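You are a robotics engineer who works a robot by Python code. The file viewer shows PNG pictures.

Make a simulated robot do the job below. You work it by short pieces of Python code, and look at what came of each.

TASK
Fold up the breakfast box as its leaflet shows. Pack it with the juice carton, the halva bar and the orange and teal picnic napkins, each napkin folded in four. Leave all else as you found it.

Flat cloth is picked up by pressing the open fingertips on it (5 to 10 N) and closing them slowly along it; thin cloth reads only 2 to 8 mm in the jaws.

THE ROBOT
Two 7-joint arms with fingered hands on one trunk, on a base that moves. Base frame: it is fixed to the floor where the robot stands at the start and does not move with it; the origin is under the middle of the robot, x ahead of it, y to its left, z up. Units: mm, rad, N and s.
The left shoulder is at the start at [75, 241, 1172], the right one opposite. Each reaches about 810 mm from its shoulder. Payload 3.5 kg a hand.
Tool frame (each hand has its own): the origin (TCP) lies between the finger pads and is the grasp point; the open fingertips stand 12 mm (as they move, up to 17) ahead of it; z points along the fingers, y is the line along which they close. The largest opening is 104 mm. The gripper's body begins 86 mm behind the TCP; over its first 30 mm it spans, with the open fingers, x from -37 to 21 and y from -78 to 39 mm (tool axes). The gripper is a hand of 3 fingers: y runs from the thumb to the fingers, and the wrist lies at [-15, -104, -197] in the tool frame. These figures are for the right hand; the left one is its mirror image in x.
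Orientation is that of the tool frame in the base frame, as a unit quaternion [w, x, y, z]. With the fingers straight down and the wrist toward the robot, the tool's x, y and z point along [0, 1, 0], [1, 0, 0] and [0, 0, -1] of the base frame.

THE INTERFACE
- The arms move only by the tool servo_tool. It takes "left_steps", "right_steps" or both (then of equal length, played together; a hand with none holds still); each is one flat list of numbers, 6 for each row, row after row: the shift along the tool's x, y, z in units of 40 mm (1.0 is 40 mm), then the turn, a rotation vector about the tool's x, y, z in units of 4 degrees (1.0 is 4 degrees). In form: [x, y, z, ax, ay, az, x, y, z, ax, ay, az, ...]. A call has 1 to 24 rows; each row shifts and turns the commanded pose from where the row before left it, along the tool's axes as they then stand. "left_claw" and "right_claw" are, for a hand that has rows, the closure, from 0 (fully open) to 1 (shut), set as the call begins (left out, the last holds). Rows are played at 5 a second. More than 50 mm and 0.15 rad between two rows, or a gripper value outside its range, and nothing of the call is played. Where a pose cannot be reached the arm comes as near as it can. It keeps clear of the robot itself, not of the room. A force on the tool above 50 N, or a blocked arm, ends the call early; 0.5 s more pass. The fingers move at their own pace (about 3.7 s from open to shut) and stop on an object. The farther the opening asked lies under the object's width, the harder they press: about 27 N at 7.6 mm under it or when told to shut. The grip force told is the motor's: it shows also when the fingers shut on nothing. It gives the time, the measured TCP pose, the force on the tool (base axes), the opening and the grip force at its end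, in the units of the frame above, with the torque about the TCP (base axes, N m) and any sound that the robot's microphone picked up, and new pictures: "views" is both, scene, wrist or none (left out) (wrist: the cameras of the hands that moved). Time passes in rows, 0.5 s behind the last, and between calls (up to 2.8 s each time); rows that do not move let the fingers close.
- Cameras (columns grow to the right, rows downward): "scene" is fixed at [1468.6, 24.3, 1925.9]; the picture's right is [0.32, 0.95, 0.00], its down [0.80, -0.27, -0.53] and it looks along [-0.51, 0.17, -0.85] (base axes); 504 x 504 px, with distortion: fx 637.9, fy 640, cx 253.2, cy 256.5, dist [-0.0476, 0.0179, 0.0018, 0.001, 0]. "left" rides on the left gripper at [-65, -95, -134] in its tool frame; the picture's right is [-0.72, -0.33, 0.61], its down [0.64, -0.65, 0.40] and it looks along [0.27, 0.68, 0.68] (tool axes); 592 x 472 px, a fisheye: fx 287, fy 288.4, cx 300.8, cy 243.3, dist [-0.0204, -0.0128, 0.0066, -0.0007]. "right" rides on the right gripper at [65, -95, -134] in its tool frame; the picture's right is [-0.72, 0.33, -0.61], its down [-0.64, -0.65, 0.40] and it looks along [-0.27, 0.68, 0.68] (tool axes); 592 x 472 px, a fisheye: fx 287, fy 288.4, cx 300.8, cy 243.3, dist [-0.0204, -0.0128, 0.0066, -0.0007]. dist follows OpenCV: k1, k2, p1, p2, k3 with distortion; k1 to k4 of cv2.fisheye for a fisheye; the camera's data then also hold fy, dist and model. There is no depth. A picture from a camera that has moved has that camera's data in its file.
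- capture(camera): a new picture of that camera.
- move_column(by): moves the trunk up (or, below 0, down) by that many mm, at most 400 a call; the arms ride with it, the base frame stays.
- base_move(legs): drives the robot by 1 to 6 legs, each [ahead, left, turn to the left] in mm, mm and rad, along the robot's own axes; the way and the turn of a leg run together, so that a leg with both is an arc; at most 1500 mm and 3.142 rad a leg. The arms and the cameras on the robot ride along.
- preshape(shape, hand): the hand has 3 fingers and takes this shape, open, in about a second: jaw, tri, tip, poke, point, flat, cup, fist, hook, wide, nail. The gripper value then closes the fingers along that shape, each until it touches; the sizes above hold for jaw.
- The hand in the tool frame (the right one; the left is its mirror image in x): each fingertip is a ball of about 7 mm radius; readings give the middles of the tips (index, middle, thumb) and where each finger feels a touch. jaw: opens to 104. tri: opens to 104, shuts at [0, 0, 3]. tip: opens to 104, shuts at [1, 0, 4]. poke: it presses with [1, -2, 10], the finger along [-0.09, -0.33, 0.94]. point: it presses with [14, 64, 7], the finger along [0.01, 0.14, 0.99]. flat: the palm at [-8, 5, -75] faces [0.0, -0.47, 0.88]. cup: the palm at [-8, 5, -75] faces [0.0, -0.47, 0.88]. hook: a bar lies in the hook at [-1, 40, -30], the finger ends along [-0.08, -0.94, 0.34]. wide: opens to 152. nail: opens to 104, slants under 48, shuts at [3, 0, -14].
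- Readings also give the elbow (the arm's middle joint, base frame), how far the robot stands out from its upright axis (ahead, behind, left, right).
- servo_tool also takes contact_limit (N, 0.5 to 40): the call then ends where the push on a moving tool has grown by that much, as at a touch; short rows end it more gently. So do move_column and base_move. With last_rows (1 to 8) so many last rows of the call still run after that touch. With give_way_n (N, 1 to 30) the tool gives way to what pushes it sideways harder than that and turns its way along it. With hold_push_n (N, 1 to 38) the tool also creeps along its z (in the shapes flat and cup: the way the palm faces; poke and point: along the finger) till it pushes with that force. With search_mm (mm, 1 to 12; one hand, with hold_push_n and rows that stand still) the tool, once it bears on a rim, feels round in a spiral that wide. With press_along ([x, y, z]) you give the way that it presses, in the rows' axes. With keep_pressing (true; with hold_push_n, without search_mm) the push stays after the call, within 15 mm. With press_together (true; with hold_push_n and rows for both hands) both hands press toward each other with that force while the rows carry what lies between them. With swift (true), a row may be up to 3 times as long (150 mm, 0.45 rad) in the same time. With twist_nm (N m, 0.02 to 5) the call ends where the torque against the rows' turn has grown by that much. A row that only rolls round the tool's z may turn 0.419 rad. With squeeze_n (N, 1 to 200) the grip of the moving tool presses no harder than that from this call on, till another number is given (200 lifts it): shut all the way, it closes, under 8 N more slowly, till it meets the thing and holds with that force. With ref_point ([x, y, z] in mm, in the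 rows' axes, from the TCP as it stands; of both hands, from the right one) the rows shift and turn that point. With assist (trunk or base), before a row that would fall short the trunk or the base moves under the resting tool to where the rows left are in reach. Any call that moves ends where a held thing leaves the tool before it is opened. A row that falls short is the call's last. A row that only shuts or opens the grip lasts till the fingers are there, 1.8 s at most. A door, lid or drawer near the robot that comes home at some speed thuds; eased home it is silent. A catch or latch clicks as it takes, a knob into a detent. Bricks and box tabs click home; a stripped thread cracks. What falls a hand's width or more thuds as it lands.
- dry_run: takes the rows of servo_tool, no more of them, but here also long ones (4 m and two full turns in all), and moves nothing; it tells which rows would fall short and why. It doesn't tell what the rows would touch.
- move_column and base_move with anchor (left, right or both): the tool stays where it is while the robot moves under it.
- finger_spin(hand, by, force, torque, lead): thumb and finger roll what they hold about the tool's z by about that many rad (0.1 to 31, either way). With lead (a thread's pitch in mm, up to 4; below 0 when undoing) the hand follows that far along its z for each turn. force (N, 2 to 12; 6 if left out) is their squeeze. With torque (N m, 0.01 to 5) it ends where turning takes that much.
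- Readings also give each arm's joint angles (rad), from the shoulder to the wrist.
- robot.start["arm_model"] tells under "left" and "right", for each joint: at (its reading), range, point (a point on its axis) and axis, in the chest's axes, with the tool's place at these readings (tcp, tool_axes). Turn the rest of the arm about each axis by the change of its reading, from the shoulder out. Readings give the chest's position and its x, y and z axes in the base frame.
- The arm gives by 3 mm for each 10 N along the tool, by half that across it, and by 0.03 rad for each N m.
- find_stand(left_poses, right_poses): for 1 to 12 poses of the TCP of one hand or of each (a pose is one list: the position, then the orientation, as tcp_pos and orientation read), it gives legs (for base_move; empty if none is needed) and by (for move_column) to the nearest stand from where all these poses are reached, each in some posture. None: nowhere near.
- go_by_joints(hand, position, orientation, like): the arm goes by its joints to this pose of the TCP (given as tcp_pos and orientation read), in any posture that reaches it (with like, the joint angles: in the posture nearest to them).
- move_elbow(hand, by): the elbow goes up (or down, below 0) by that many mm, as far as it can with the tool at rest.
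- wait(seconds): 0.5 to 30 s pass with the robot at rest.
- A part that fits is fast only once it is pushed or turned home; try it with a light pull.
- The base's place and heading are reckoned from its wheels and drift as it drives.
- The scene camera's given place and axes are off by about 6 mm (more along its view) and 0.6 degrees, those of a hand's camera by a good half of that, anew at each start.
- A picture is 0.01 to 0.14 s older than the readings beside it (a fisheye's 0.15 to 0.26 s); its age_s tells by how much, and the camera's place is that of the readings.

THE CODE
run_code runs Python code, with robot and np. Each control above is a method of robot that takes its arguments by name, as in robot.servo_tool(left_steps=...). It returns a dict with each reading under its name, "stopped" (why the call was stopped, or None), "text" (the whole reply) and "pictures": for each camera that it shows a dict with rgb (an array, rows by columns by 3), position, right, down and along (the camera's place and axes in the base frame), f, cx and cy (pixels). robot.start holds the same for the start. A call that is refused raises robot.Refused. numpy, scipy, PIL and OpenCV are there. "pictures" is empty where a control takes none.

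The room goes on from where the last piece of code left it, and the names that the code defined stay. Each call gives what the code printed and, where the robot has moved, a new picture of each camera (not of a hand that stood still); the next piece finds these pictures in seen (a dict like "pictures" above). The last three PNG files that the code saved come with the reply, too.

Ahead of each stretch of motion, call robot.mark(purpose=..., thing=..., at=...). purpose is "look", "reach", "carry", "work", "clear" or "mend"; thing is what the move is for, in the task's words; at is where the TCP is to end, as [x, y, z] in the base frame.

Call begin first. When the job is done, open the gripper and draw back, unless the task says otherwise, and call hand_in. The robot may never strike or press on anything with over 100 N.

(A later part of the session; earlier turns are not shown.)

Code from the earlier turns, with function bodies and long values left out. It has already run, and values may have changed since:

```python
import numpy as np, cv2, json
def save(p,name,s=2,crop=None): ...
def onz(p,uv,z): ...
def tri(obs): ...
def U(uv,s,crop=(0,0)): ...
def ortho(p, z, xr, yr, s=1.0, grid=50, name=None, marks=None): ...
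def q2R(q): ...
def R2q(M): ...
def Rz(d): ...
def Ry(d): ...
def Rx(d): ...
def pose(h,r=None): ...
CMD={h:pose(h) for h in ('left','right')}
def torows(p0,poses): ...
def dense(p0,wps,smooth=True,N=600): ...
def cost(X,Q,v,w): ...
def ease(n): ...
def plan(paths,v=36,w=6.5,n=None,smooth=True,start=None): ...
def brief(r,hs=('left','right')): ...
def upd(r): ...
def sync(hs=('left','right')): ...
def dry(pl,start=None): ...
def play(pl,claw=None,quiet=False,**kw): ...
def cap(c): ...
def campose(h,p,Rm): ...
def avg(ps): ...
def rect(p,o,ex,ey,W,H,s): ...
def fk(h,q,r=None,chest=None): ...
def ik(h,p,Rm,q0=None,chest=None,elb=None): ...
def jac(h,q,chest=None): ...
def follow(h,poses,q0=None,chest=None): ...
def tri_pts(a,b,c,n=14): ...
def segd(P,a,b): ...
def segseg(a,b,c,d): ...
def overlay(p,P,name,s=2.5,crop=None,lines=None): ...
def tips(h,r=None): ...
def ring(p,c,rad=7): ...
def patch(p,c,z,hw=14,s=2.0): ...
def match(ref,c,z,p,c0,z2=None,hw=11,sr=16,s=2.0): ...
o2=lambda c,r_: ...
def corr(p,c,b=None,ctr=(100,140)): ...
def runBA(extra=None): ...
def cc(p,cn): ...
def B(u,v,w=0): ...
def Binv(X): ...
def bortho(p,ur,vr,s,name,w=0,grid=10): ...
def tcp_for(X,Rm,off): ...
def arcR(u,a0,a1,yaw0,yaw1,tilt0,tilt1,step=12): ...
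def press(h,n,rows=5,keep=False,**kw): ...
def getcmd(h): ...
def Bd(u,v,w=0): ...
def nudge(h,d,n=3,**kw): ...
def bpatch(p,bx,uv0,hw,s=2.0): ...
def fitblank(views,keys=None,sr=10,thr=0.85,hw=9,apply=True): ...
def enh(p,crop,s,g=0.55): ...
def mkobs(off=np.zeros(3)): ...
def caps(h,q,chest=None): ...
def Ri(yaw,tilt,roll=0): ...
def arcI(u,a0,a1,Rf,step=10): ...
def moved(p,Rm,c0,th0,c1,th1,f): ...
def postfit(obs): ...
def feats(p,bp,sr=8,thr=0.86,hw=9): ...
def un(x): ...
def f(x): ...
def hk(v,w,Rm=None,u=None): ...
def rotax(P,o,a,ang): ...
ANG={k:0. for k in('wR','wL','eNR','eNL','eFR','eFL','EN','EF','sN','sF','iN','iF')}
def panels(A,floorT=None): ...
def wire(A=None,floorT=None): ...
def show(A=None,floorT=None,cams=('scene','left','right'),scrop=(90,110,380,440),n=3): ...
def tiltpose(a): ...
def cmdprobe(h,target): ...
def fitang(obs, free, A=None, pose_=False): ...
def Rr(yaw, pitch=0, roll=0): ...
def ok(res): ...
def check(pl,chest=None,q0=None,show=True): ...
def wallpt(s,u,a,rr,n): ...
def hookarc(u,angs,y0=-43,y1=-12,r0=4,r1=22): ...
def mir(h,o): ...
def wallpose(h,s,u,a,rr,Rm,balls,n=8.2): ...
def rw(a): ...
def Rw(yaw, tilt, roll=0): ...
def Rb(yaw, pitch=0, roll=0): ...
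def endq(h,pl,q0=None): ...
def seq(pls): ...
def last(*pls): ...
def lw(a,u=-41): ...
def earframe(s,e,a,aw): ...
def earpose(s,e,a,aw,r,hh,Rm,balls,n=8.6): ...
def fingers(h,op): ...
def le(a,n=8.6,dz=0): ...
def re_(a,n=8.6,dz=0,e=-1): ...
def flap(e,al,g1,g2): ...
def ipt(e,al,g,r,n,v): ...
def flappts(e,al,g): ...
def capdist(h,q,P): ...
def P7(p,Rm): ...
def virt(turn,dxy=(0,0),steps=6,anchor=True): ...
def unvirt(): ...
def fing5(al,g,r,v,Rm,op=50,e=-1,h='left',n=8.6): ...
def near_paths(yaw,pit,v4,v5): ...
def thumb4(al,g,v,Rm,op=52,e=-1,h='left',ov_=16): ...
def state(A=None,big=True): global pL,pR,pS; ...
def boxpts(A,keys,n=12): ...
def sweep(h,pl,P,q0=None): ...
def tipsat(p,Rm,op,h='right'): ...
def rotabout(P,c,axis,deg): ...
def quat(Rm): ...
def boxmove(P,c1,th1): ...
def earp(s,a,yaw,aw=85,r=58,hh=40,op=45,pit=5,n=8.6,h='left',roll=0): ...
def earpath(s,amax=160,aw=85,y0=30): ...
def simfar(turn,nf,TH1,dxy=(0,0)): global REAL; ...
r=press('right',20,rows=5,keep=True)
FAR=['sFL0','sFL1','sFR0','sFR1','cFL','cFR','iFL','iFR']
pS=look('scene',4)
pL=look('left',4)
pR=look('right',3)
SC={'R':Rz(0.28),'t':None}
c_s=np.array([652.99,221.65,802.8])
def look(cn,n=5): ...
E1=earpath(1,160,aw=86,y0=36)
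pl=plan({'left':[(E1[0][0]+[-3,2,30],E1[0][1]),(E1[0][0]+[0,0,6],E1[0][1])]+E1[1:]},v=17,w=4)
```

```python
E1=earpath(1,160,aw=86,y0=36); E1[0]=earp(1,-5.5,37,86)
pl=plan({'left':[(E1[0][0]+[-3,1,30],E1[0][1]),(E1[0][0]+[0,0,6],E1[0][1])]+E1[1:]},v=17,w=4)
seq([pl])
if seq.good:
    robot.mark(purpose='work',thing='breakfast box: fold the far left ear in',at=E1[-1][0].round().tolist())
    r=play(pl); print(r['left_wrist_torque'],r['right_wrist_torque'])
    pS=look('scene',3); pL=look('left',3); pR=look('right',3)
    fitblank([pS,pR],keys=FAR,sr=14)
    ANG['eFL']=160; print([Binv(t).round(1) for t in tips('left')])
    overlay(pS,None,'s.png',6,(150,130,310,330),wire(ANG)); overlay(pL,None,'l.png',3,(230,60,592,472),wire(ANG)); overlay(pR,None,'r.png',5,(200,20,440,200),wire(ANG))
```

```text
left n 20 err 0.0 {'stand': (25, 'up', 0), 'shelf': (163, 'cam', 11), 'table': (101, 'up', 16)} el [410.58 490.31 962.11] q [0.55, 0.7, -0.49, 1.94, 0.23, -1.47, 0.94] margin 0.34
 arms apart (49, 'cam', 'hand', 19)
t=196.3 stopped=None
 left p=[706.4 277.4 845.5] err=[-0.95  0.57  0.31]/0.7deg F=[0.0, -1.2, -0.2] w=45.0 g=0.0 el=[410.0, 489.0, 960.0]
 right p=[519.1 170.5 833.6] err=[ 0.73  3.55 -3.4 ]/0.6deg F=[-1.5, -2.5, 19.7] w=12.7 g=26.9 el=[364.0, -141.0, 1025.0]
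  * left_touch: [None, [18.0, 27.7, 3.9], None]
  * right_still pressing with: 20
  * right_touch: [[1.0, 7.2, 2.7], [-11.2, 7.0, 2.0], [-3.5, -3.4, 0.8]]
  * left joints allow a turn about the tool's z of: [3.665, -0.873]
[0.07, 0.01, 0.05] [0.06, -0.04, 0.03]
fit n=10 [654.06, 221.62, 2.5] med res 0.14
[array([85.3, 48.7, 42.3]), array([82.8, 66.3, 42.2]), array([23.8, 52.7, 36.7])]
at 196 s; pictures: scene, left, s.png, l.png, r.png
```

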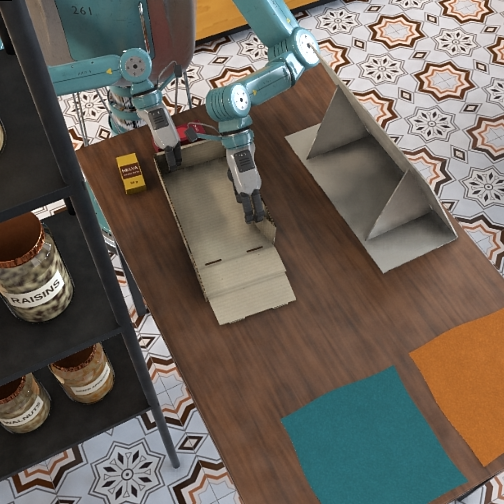

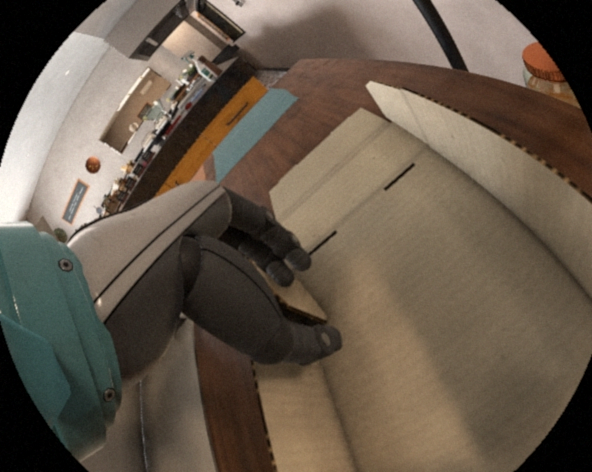

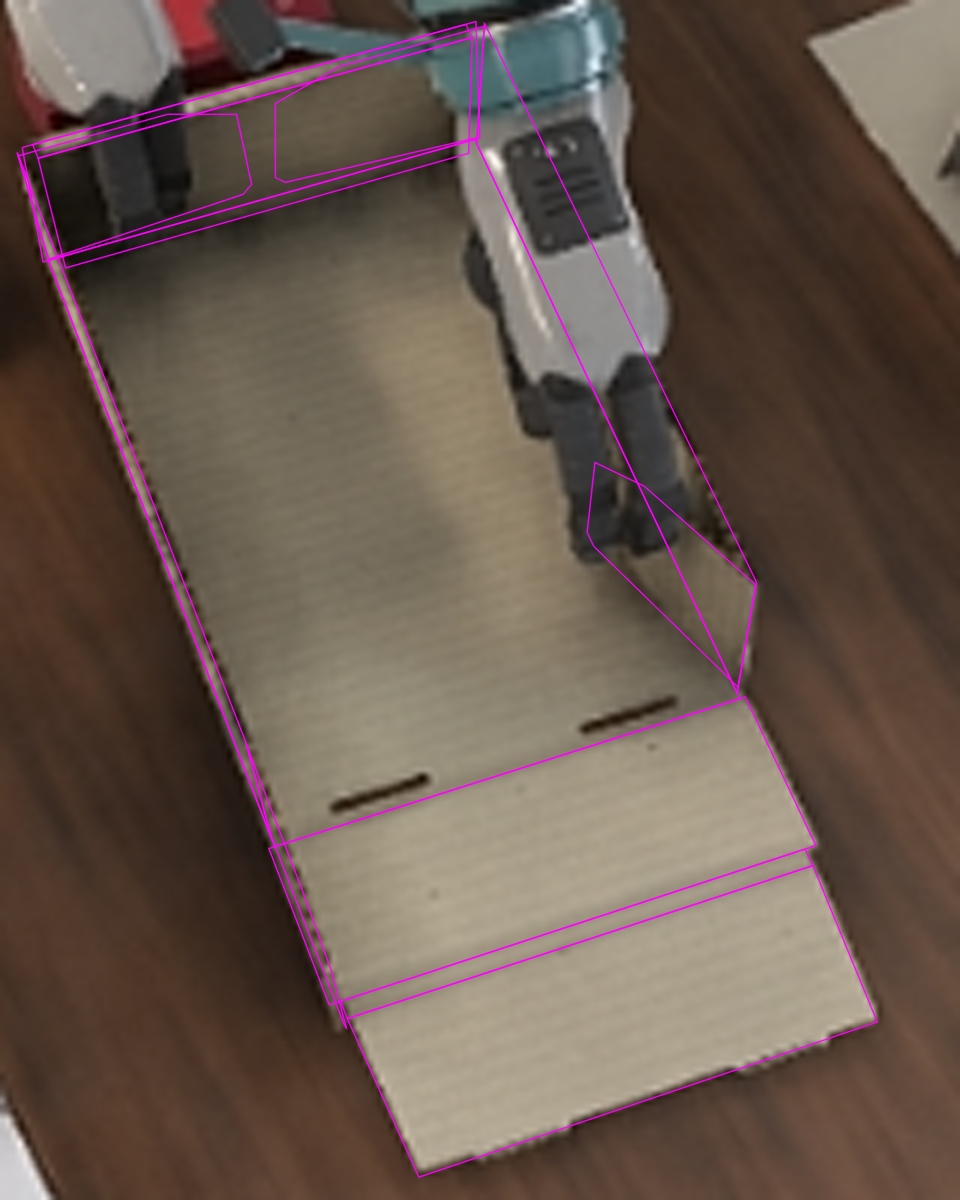

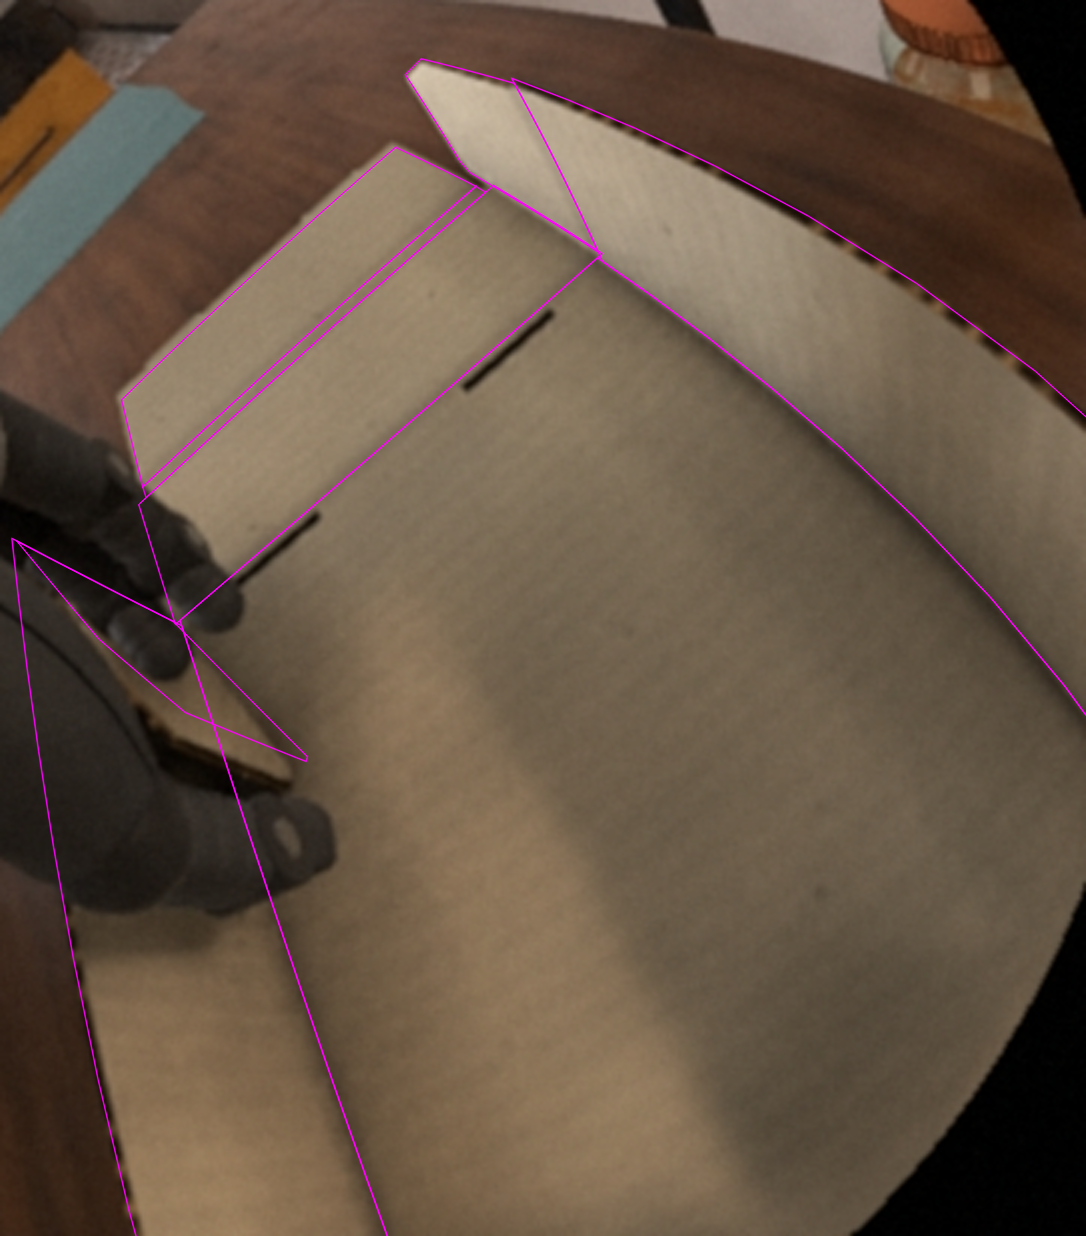

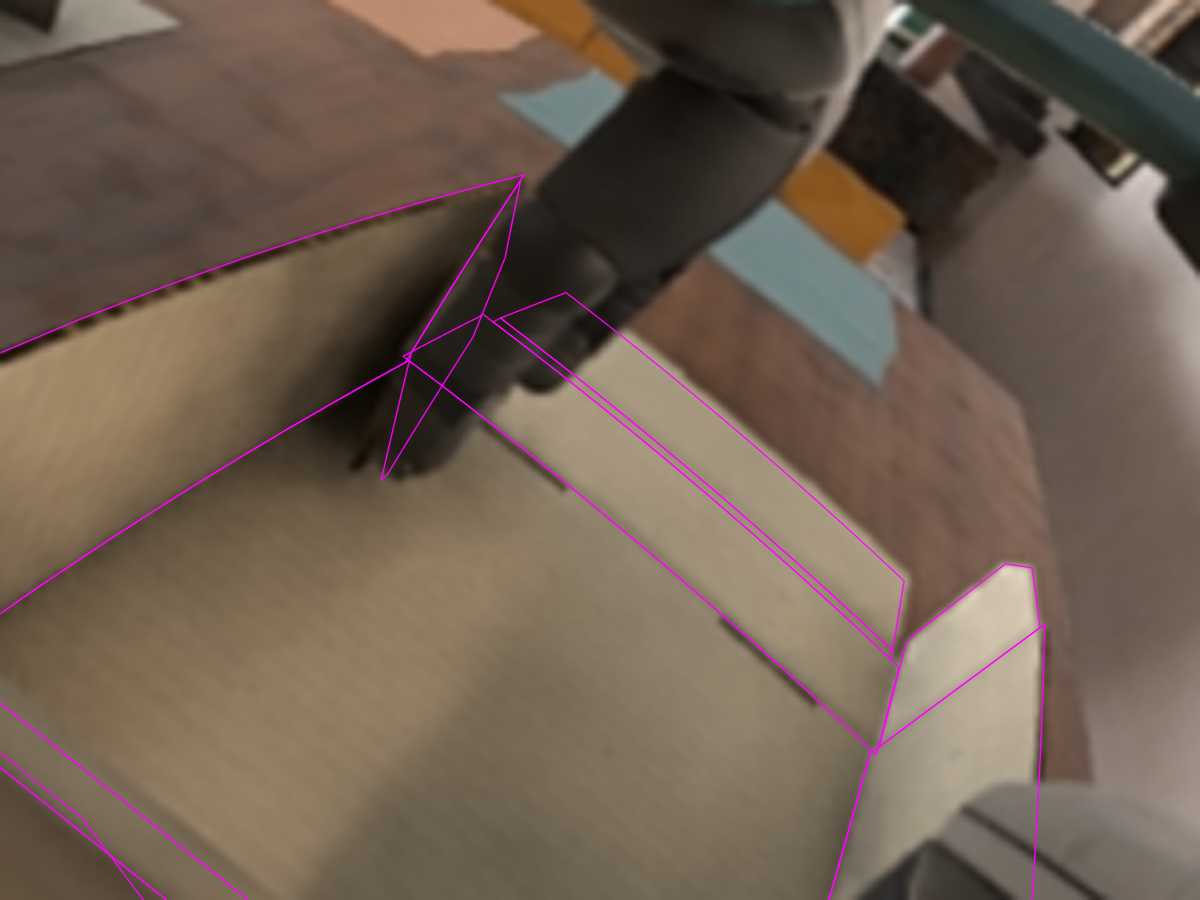

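```python
pe=(CMD['left'][0]+Bd(-2,11,0),CMD['left'][1])
pa=plan({'left':[pe]},n=3)
E2=earpath(-1,164,aw=87,y0=36); E2[0]=earp(-1,-5.5,-37,87)
for p,Rm in E2: print(p.round(1),tipsat(p,Rm,45,'left'))
hov=(E2[0][0]+[-3,-1,42],E2[0][1])
pb=plan({'left':[(pe[0]+Bd(8,-30,8),Rb(0,5)),(pe[0]+Bd(38,-75,42),Rb(-12,5)),hov]},v=30,w=6,start=last(pa))
seq([pa,pb]); print(seq.good)
if seq.good:
    robot.mark(purpose='work',thing='breakfast box: fold the far left ear in',at=pe[0].round().tolist())
    r=play(pa,contact_limit=4); print([Binv(t).round(1) for t in tips('left')])
    pL1=look('left',1); pR1=look('right',1)
    robot.mark(purpose='reach',thing='breakfast box: far right ear',at=hov[0].round().tolist())
    pb=plan({'left':[(pe[0]+Bd(8,-30,8),Rb(0,5)),(pe[0]+Bd(38,-75,42),Rb(-12,5)),hov]},v=30,w=6)
    r=play(pb)
    pS=look('scene',3); pL=look('left',3); pR=look('right',3)
    fitblank([pS,pL],keys=FAR,sr=14)
    ANG['eFL']=90
    overlay(pS,None,'s.png',6,(150,130,310,330),wire(ANG)); overlay(pL,None,'l.png',2.4,None,wire(ANG)); save(pL1,'r.png',4,crop=(220,200,400,400))
```

```text
[824.5 135.6 841.6] [array([ 187.1, -116.4,   37.5]), array([ 197.3, -102.8,   37.5]), array([142.5, -75.3,  33.2])]
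[825.9 163.8 843.1] [array([190.1, -87.9,  39. ]), array([200.1, -74.1,  39. ]), array([144.8, -47.5,  34.7])]
[813.2 188.  844.5] [array([179.9, -61.9,  40.3]), array([189. , -47.5,  40.3]), array([132.1, -24.5,  36.1])]
[791.9 202.  845.4] [array([161.1, -44.7,  41.3]), array([168.8, -29.5,  41.3]), array([110. , -11.9,  37. ])]
[768.7 205.1 845.8] [array([140.3, -37.4,  41.7]), array([146. , -21.4,  41.7]), array([ 85.5, -11.3,  37.4])]
[744.5 198.5 845.8] [array([117.7, -39.1,  41.6]), array([121.2, -22.5,  41.6]), array([ 59.9, -20.8,  37.3])]
[723.2 182.8 845.2] [array([ 97. , -50.3,  41. ]), array([ 98.4, -33.3,  41. ]), array([ 37.4, -39.3,  36.7])]
[711.2 166.2 844.4] [array([ 84.8, -64.4,  40.3]), array([ 85.1, -47.4,  40.3]), array([ 24.6, -57.3,  36. ])]
left n 3 err 0.0 {'stand': (38, 'fore', 2), 'shelf': (249, 'cam', 0), 'table': (105, 'up', 0)} el [404.46 498.51 963.36] q [0.52, 0.72, -0.46, 1.96, 0.24, -1.46, 0.94] margin 0.54
 arms apart (51, 'cam', 'hand', 0)
left n 10 err 0.0 {'stand': (27, 'up', 4), 'shelf': (125, 'fing', 9), 'table': (105, 'up', 1)} el [ 505.46  374.92 1021.65] q [1.08, 0.4, -0.65, 1.18, 0.7, -1.09, 0.09] margin 0.51
 arms apart (52, 'cam', 'hand', 0)
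True
t=197.5 stopped=None
 left p=[704.  287.5 845.1] err=[-0.87 -0.23 -0.09]/0.7deg F=[-0.2, -2.8, -0.2] w=45.3 g=0.0 el=[404.0, 499.0, 962.0]
 right p=[519.1 170.6 833.6] err=[ 0.73  3.65 -3.4 ]/0.6deg F=[-1.0, -1.8, 19.3] w=12.7 g=26.9 el=[364.0, -141.0, 1025.0]
  * left_touch: [None, [17.8, 28.4, 3.8], None]
  * right_still pressing with: 20
  * right_touch: [[1.1, 6.5, 1.7], [-11.4, 7.2, 1.8], [-3.6, -3.3, -0.3]]
  * left joints allow a turn about the tool's z of: [3.84, -0.873]
[array([83.3, 58.9, 41.9]), array([81.6, 76.2, 41.8]), array([21.8, 62.9, 36.2])]
t=199.9 stopped=None
 left p=[820.7 135.6 884. ] err=[-0.84  1.    0.36]/0.5deg F=[-0.6, 0.2, -0.2] w=45.0 g=0.1 el=[506.0, 376.0, 1019.0]
 right p=[519.1 170.7 833.6] err=[ 0.73  3.75 -3.4 ]/0.6deg F=[-1.3, -2.5, 19.7] w=12.7 g=26.5 el=[364.0, -141.0, 1025.0]
  * right_still pressing with: 20
  * right_touch: [[1.1, 6.7, 2.1], [-11.1, 6.5, 1.7], [-3.6, -3.0, -0.3]]
  * left joints allow a turn about the tool's z of: [0.698, -1.571]
fit n=7 [653.68, 222.89, 2.98] med res 0.44
at 200 s; pictures: scene, left, s.png, l.png, r.png
```

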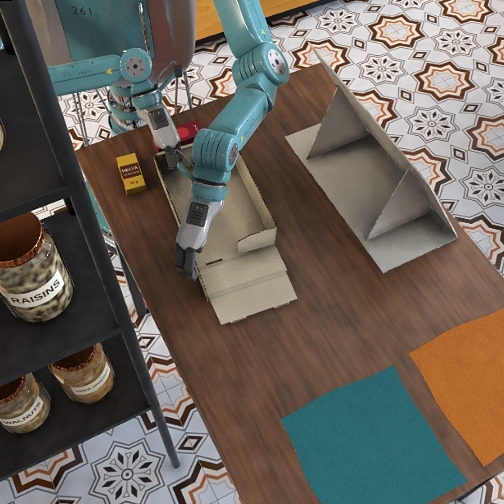

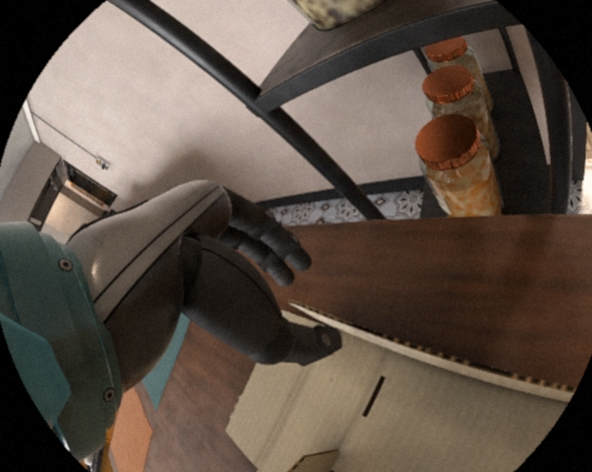

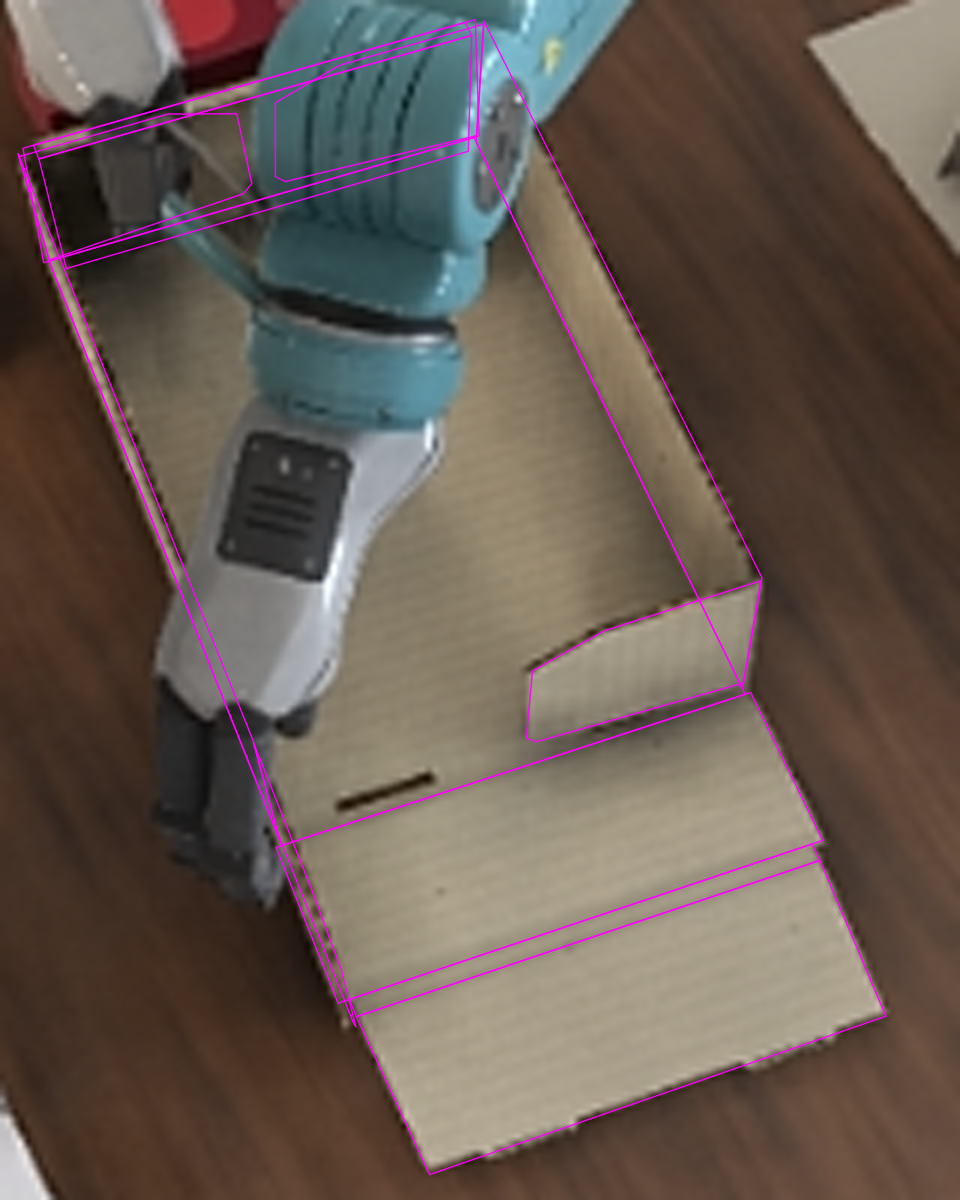

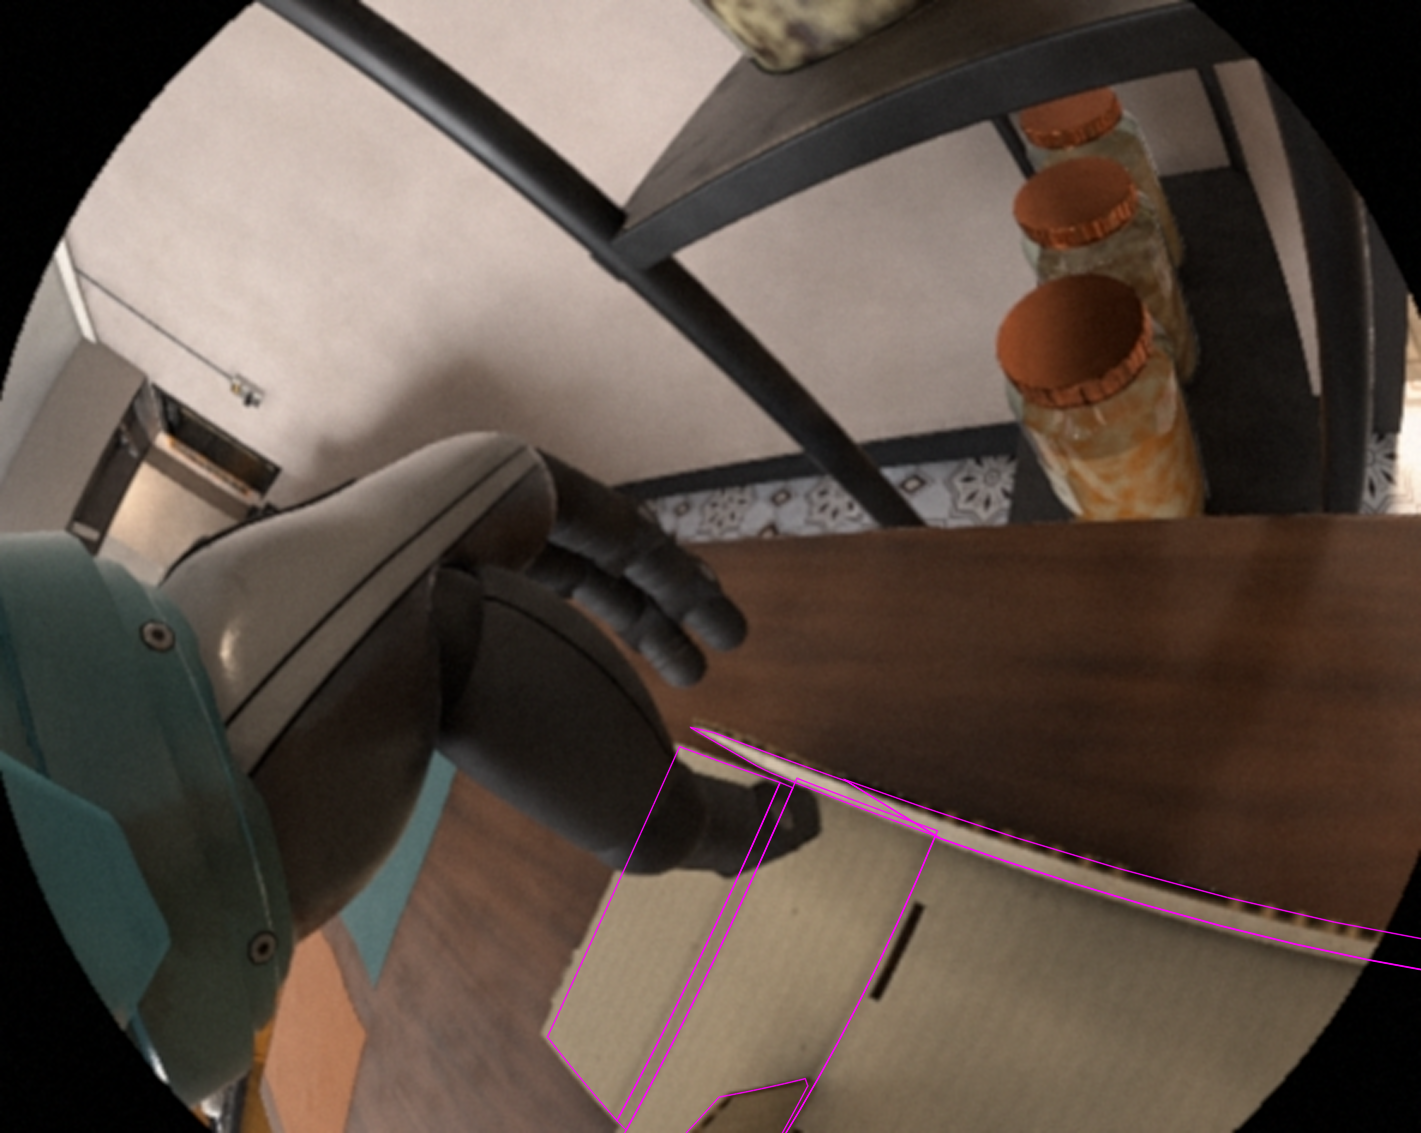

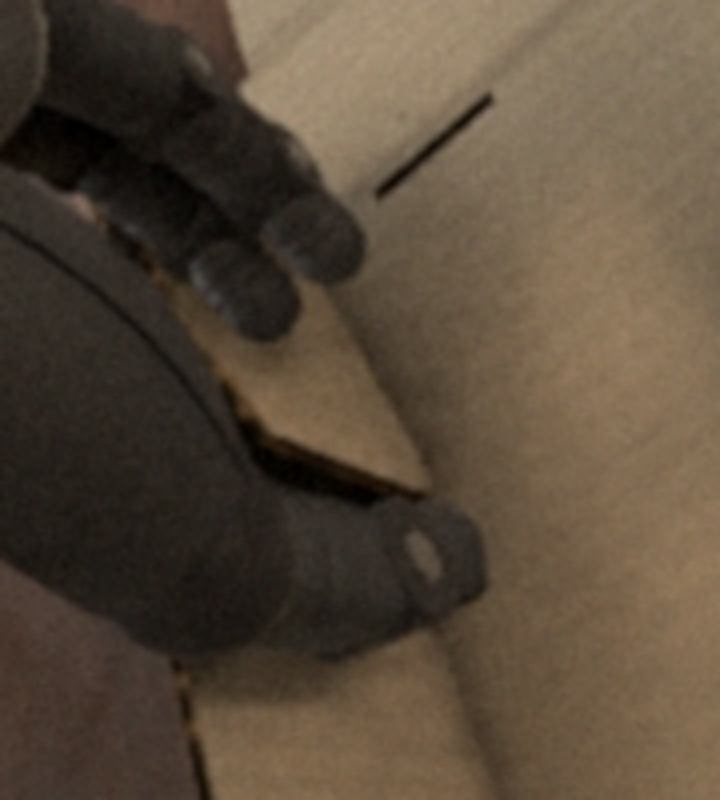

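```python
ANG['eFL']=90
E2=earpath(-1,174,aw=87,y0=36); E2[0]=earp(-1,-5.5,-37,87); E2.insert(-1,earp(-1,160,-2,87))
print(tipsat(*E2[-1],45,'left'))
pl=plan({'left':[(E2[0][0]+[-1,0,22],E2[0][1]),(E2[0][0]+[0,0,5],E2[0][1])]+E2[1:]},v=17,w=4)
seq([pl])
for p,Rm in pl['left'][:12]: print(tipsat(p,Rm,45,'left'))
if seq.good:
    robot.mark(purpose='work',thing='breakfast box: fold the far right ear in',at=E2[-1][0].round().tolist())
    r=play(pl)
    pS=look('scene',3); pL=look('left',3); pR=look('right',3)
    fitblank([pS,pR],keys=FAR,sr=14)
    ANG['eFR']=174; print([Binv(t).round(1) for t in tips('left')])
    overlay(pS,None,'s.png',6,(150,130,310,330),wire(ANG)); overlay(pL,None,'l.png',3,(200,100,592,472),wire(ANG)); overlay(pR,None,'r.png',5,(220,20,460,220),wire(ANG))
```

```text
[array([ 80. , -73.5,  39.8]), array([ 80.4, -56.5,  39.8]), array([ 19.8, -66.4,  35.5])]
left n 17 err 0.0 {'stand': (26, 'up', 7), 'shelf': (127, 'fing', 0), 'table': (88, 'up', 16)} el [438.92 391.72 944.35] q [0.72, 0.39, -0.66, 1.78, 0.05, -1.57, 0.96] margin 0.44
 arms apart (32, 'fore', 'wr', 16)
[array([ 184.4, -118.3,   73.3]), array([ 194.7, -104.8,   73.3]), array([140., -77.,  69.])]
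[array([ 186. , -116.3,   60.7]), array([ 196.2, -102.8,   60.7]), array([141.4, -75.2,  56.4])]
[array([ 186.9, -116.4,   44.6]), array([ 197.1, -102.8,   44.6]), array([142.3, -75.3,  40.3])]
[array([ 188.8, -102.9,   39.7]), array([198.9, -89.3,  39.7]), array([143.9, -62.1,  35.4])]
[array([190.1, -86.6,  39. ]), array([200.1, -72.9,  39. ]), array([144.8, -46.4,  34.7])]
[array([185.4, -71. ,  39.7]), array([194.9, -56.9,  39.7]), array([138.8, -32.2,  35.5])]
[array([176.4, -57.4,  40.6]), array([185.3, -42.9,  40.6]), array([128. , -20.8,  36.3])]
[array([164.7, -46.6,  41.2]), array([172.6, -31.6,  41.2]), array([114.2, -12.9,  36.9])]
[array([152.9, -41.3,  41.5]), array([159.8, -25.8,  41.5]), array([100.3, -11.1,  37.2])]
[array([142.2, -37.9,  41.7]), array([148.2, -21.9,  41.7]), array([ 87.8, -11.1,  37.4])]
[array([131.4, -36.8,  41.7]), array([136.3, -20.6,  41.7]), array([ 75.3, -13.7,  37.4])]
[array([120.6, -38.5,  41.6]), array([124.4, -21.9,  41.6]), array([ 63.1, -19.2,  37.3])]
t=203.8 stopped=None
 left p=[705.6 159.5 843.5] err=[-1.42  0.85 -0.46]/0.1deg F=[0.5, 1.2, 0.3] w=45.6 g=0.0 el=[438.0, 392.0, 943.0]
 right p=[519.2 170.7 833.6] err=[ 0.83  3.75 -3.4 ]/0.7deg F=[-1.1, -2.3, 19.5] w=12.7 g=27.4 el=[364.0, -141.0, 1025.0]
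  * left_touch: [[-14.5, 36.0, -12.1], None, None]
  * right_still pressing with: 20
  * right_touch: [[0.8, 7.0, 1.6], [-11.8, 7.3, 1.5], [-2.9, -1.6, 0.0]]
  * left joints allow a turn about the tool's z of: [2.793, -0.873]
fit n=8 [653.71, 222.46, 3.06] med res 0.45
[array([ 77.1, -72.2,  40.2]), array([ 78.4, -55.3,  39.8]), array([ 17.5, -64.7,  35. ])]
at 204 s; pictures: scene, left, s.png, l.png, r.png
```

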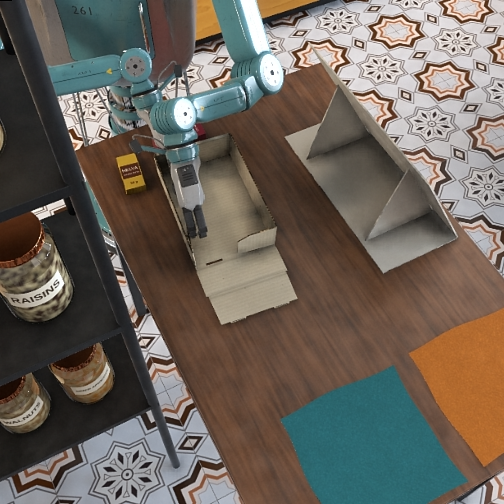

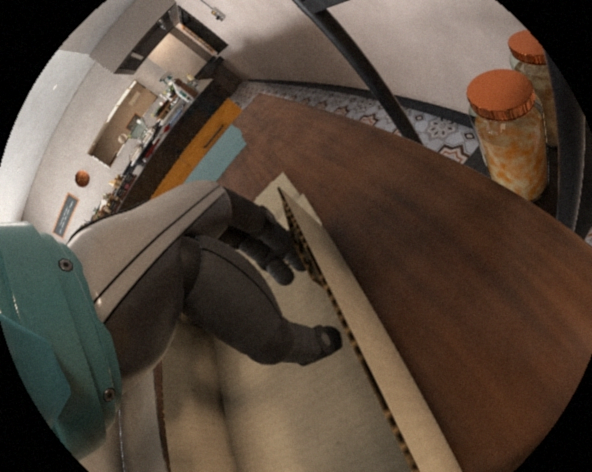

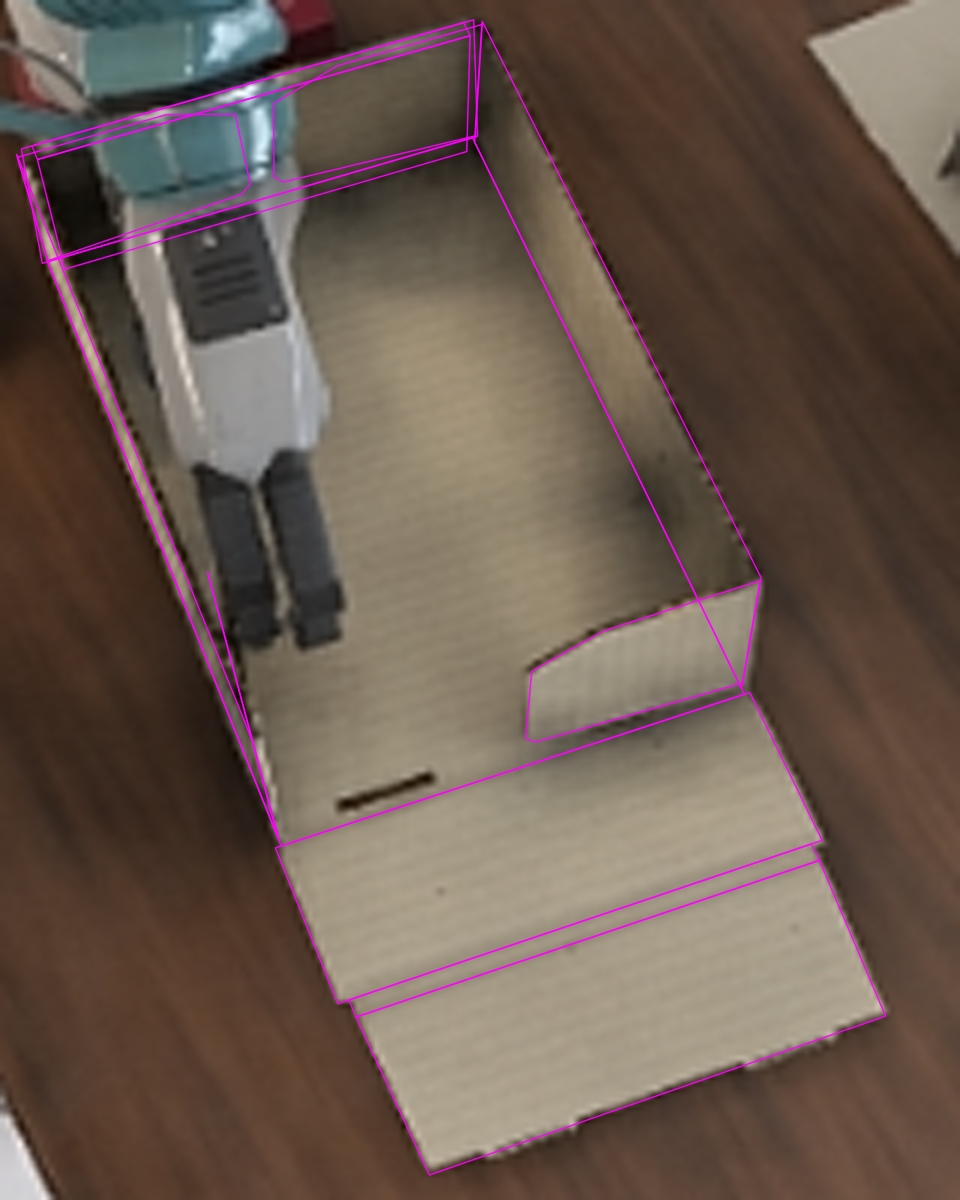

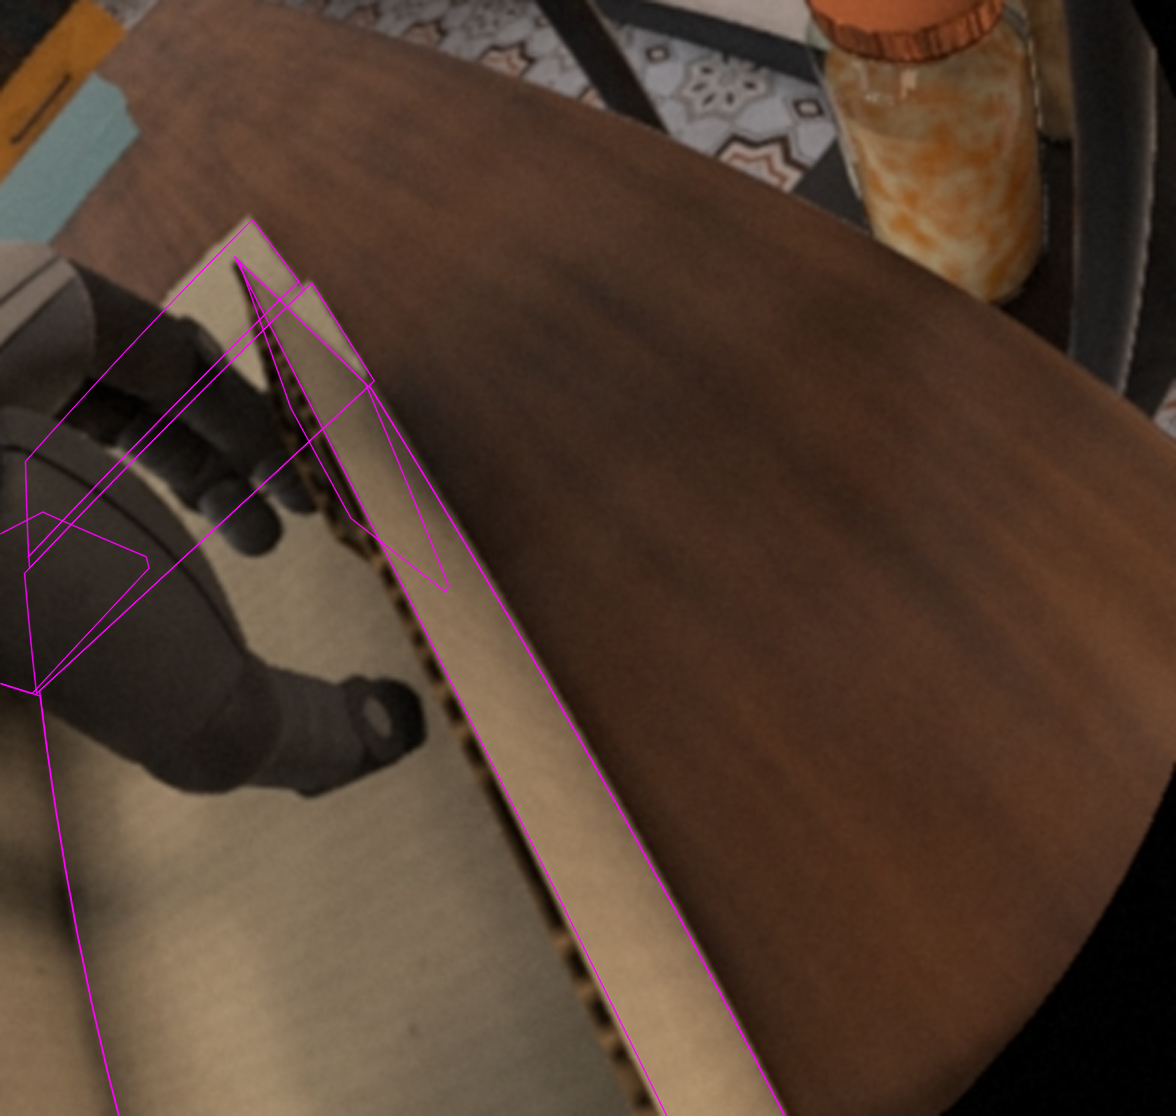

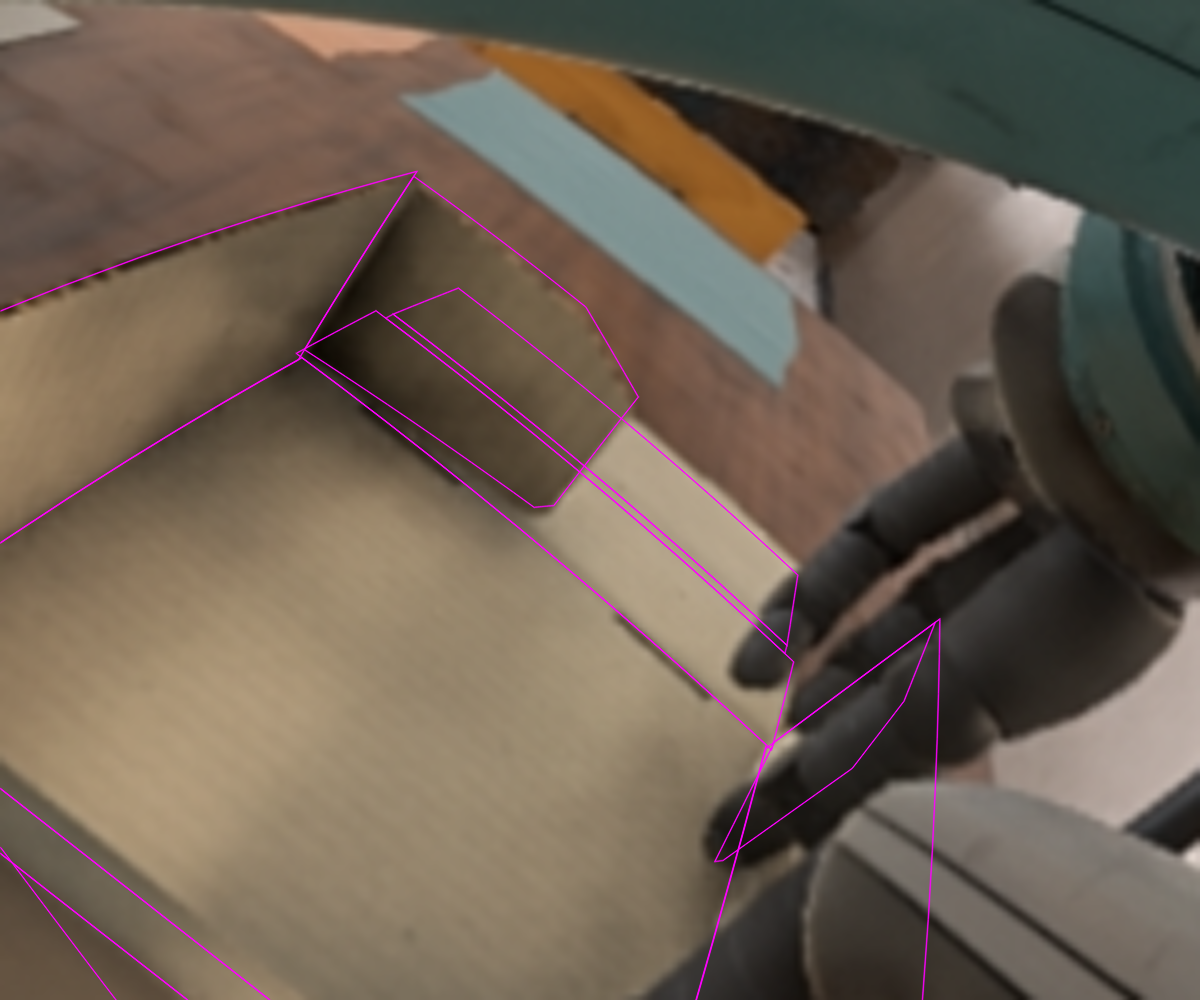

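```python
HKl=np.array([-7.8,33.2,-17]); HMl=np.array([10.6,37.3,-10.8])
RH=Rb(-6,8,4)
def hookp(u,v,w,Rm=None):
    Rm=RH if Rm is None else Rm
    return (tcp_for(B(u,v,w),Rm,HKl),Rm)
h0=hookp(292,2,62)
pe=(CMD['left'][0]+Bd(0,-3.5,0),CMD['left'][1])
pa={'left':[pe,pe]}
pb=plan({'left':[(pe[0]+Bd(8,28,10),Rb(-2,5)),(pe[0]+Bd(45,62,46),Rb(-4,6)),(h0[0]+Bd(-50,0,38),RH),(h0[0]+Bd(0,0,8),RH)]},v=32,w=6,start=last(pa))
pl={'left':pa['left']+pb['left']}
seq([pl]); print(seq.good)
for p,Rm in pl['left']: print(tipsat(p,Rm,45,'left'))
```

```text
left n 13 err 0.0 {'stand': (33, 'up', 7), 'shelf': (138, 'cam', 0), 'table': (88, 'up', 0)} el [ 519.81  349.23 1047.2 ] q [1.19, 0.33, -0.58, 0.69, 0.29, -0.89, 0.43] margin 0.44
 arms apart (31, 'fore', 'wr', 1)
True
[array([ 79.9, -76.7,  39.8]), array([ 80.3, -59.7,  39.8]), array([ 19.7, -69.5,  35.5])]
[array([ 79.9, -76.7,  39.8]), array([ 80.3, -59.7,  39.8]), array([ 19.7, -69.5,  35.5])]
[array([ 82.1, -65.6,  42.8]), array([ 82.5, -48.7,  42.8]), array([ 21.9, -58.1,  38.6])]
[array([ 89.6, -45.8,  52.1]), array([ 90.2, -28.8,  52.1]), array([ 29.5, -37.5,  47.8])]
[array([103.6, -29.3,  71.6]), array([104.5, -12.3,  71.6]), array([ 43.7, -20.1,  66.9])]
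[array([124.5, -16.2,  86.3]), array([125.7,   0.8,  86.3]), array([64.8, -6. , 81. ])]
[array([152.3,  -7.2,  85.9]), array([153.7,   9.8,  86.2]), array([92.8,  3.9, 80.1])]
[array([181. ,  -1.1,  84.6]), array([182.6,  15.8,  85.3]), array([121.7,  10.8,  78.3])]
[array([210. ,   3. ,  82.5]), array([211.7,  19.9,  83.5]), array([150.9,  15.5,  75.8])]
[array([239.2,   5.2,  79.3]), array([241. ,  22.1,  80.5]), array([180.2,  17.9,  72.4])]
[array([266.4,   5.8,  68.7]), array([268.2,  22.6,  69.9]), array([207.3,  18.5,  61.7])]
[array([284.1,   5.6,  55.4]), array([285.9,  22.5,  56.6]), array([225. ,  18.4,  48.5])]
[array([292.1,   5.3,  48.9]), array([293.9,  22.2,  50.1]), array([233.1,  18. ,  41.9])]
at 204 s; pictures: none, as the robot has not moved
```

```python
robot.mark(purpose='reach',thing='breakfast box: far end wall',at=pl['left'][-1][0].round().tolist())
r=play(pl)
if not r['stopped']:
    r=upd(robot.preshape(shape='hook',hand='left')); brief(r); print(r['left_fingertips'],[Binv(t).round(1) for t in tips('left')])
    pS=look('scene',3); pL=look('left',3); pR=look('right',3)
    fitblank([pS,pL],keys=FAR,sr=14); ANG['eFR']=90
    overlay(pS,None,'s.png',6,(150,130,320,350),wire(ANG)); overlay(pL,None,'l.png',2.4,None,wire(ANG)); overlay(pR,None,'r.png',5,(220,20,460,220),wire(ANG))
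```

```text
t=206.9 stopped=None
 left p=[913.8 251.8 853.1] err=[-1.39  0.94  1.16]/0.3deg F=[-0.4, -0.4, 0.0] w=45.3 g=0.1 el=[519.0, 353.0, 1043.0]
 right p=[519.4 170.7 833.6] err=[ 1.03  3.75 -3.4 ]/0.6deg F=[-0.4, -2.2, 19.4] w=12.7 g=26.6 el=[364.0, -141.0, 1025.0]
  * right_still pressing with: 20
  * right_touch: [[1.1, 6.8, 2.1], [-10.9, 7.2, 1.6], [-2.7, -3.0, -0.6]]
  * left joints allow a turn about the tool's z of: [0.524, -0.524]
t=208.5 stopped=None
 left p=[913.6 252.1 852.8] err=[-1.59  1.24  0.86]/0.4deg F=[-0.3, -0.3, -0.1] w=40.0 g=0.2 el=[519.0, 353.0, 1042.0]
 right p=[519.4 170.7 833.6] err=[ 1.03  3.75 -3.4 ]/0.6deg F=[-0.7, -1.9, 19.5] w=12.7 g=27.1 el=[364.0, -141.0, 1025.0]
  * right_still pressing with: 20
  * right_touch: [[1.2, 7.3, 3.2], [-10.9, 7.2, 1.9], [-2.9, -3.1, -0.3]]
[[-7.5, 32.9, -16.1], [10.8, 38.9, -8.9], [-49.2, 50.7, -43.8]] [array([290.3,   3.8,  70.1]), array([299.1,  21.7,  65.2]), array([299.4, -41.1,  97. ])]
fit n=4 [654.82, 222.27, 1.95] med res 0.55
at 208 s; pictures: scene, left, s.png, l.png, r.png
```

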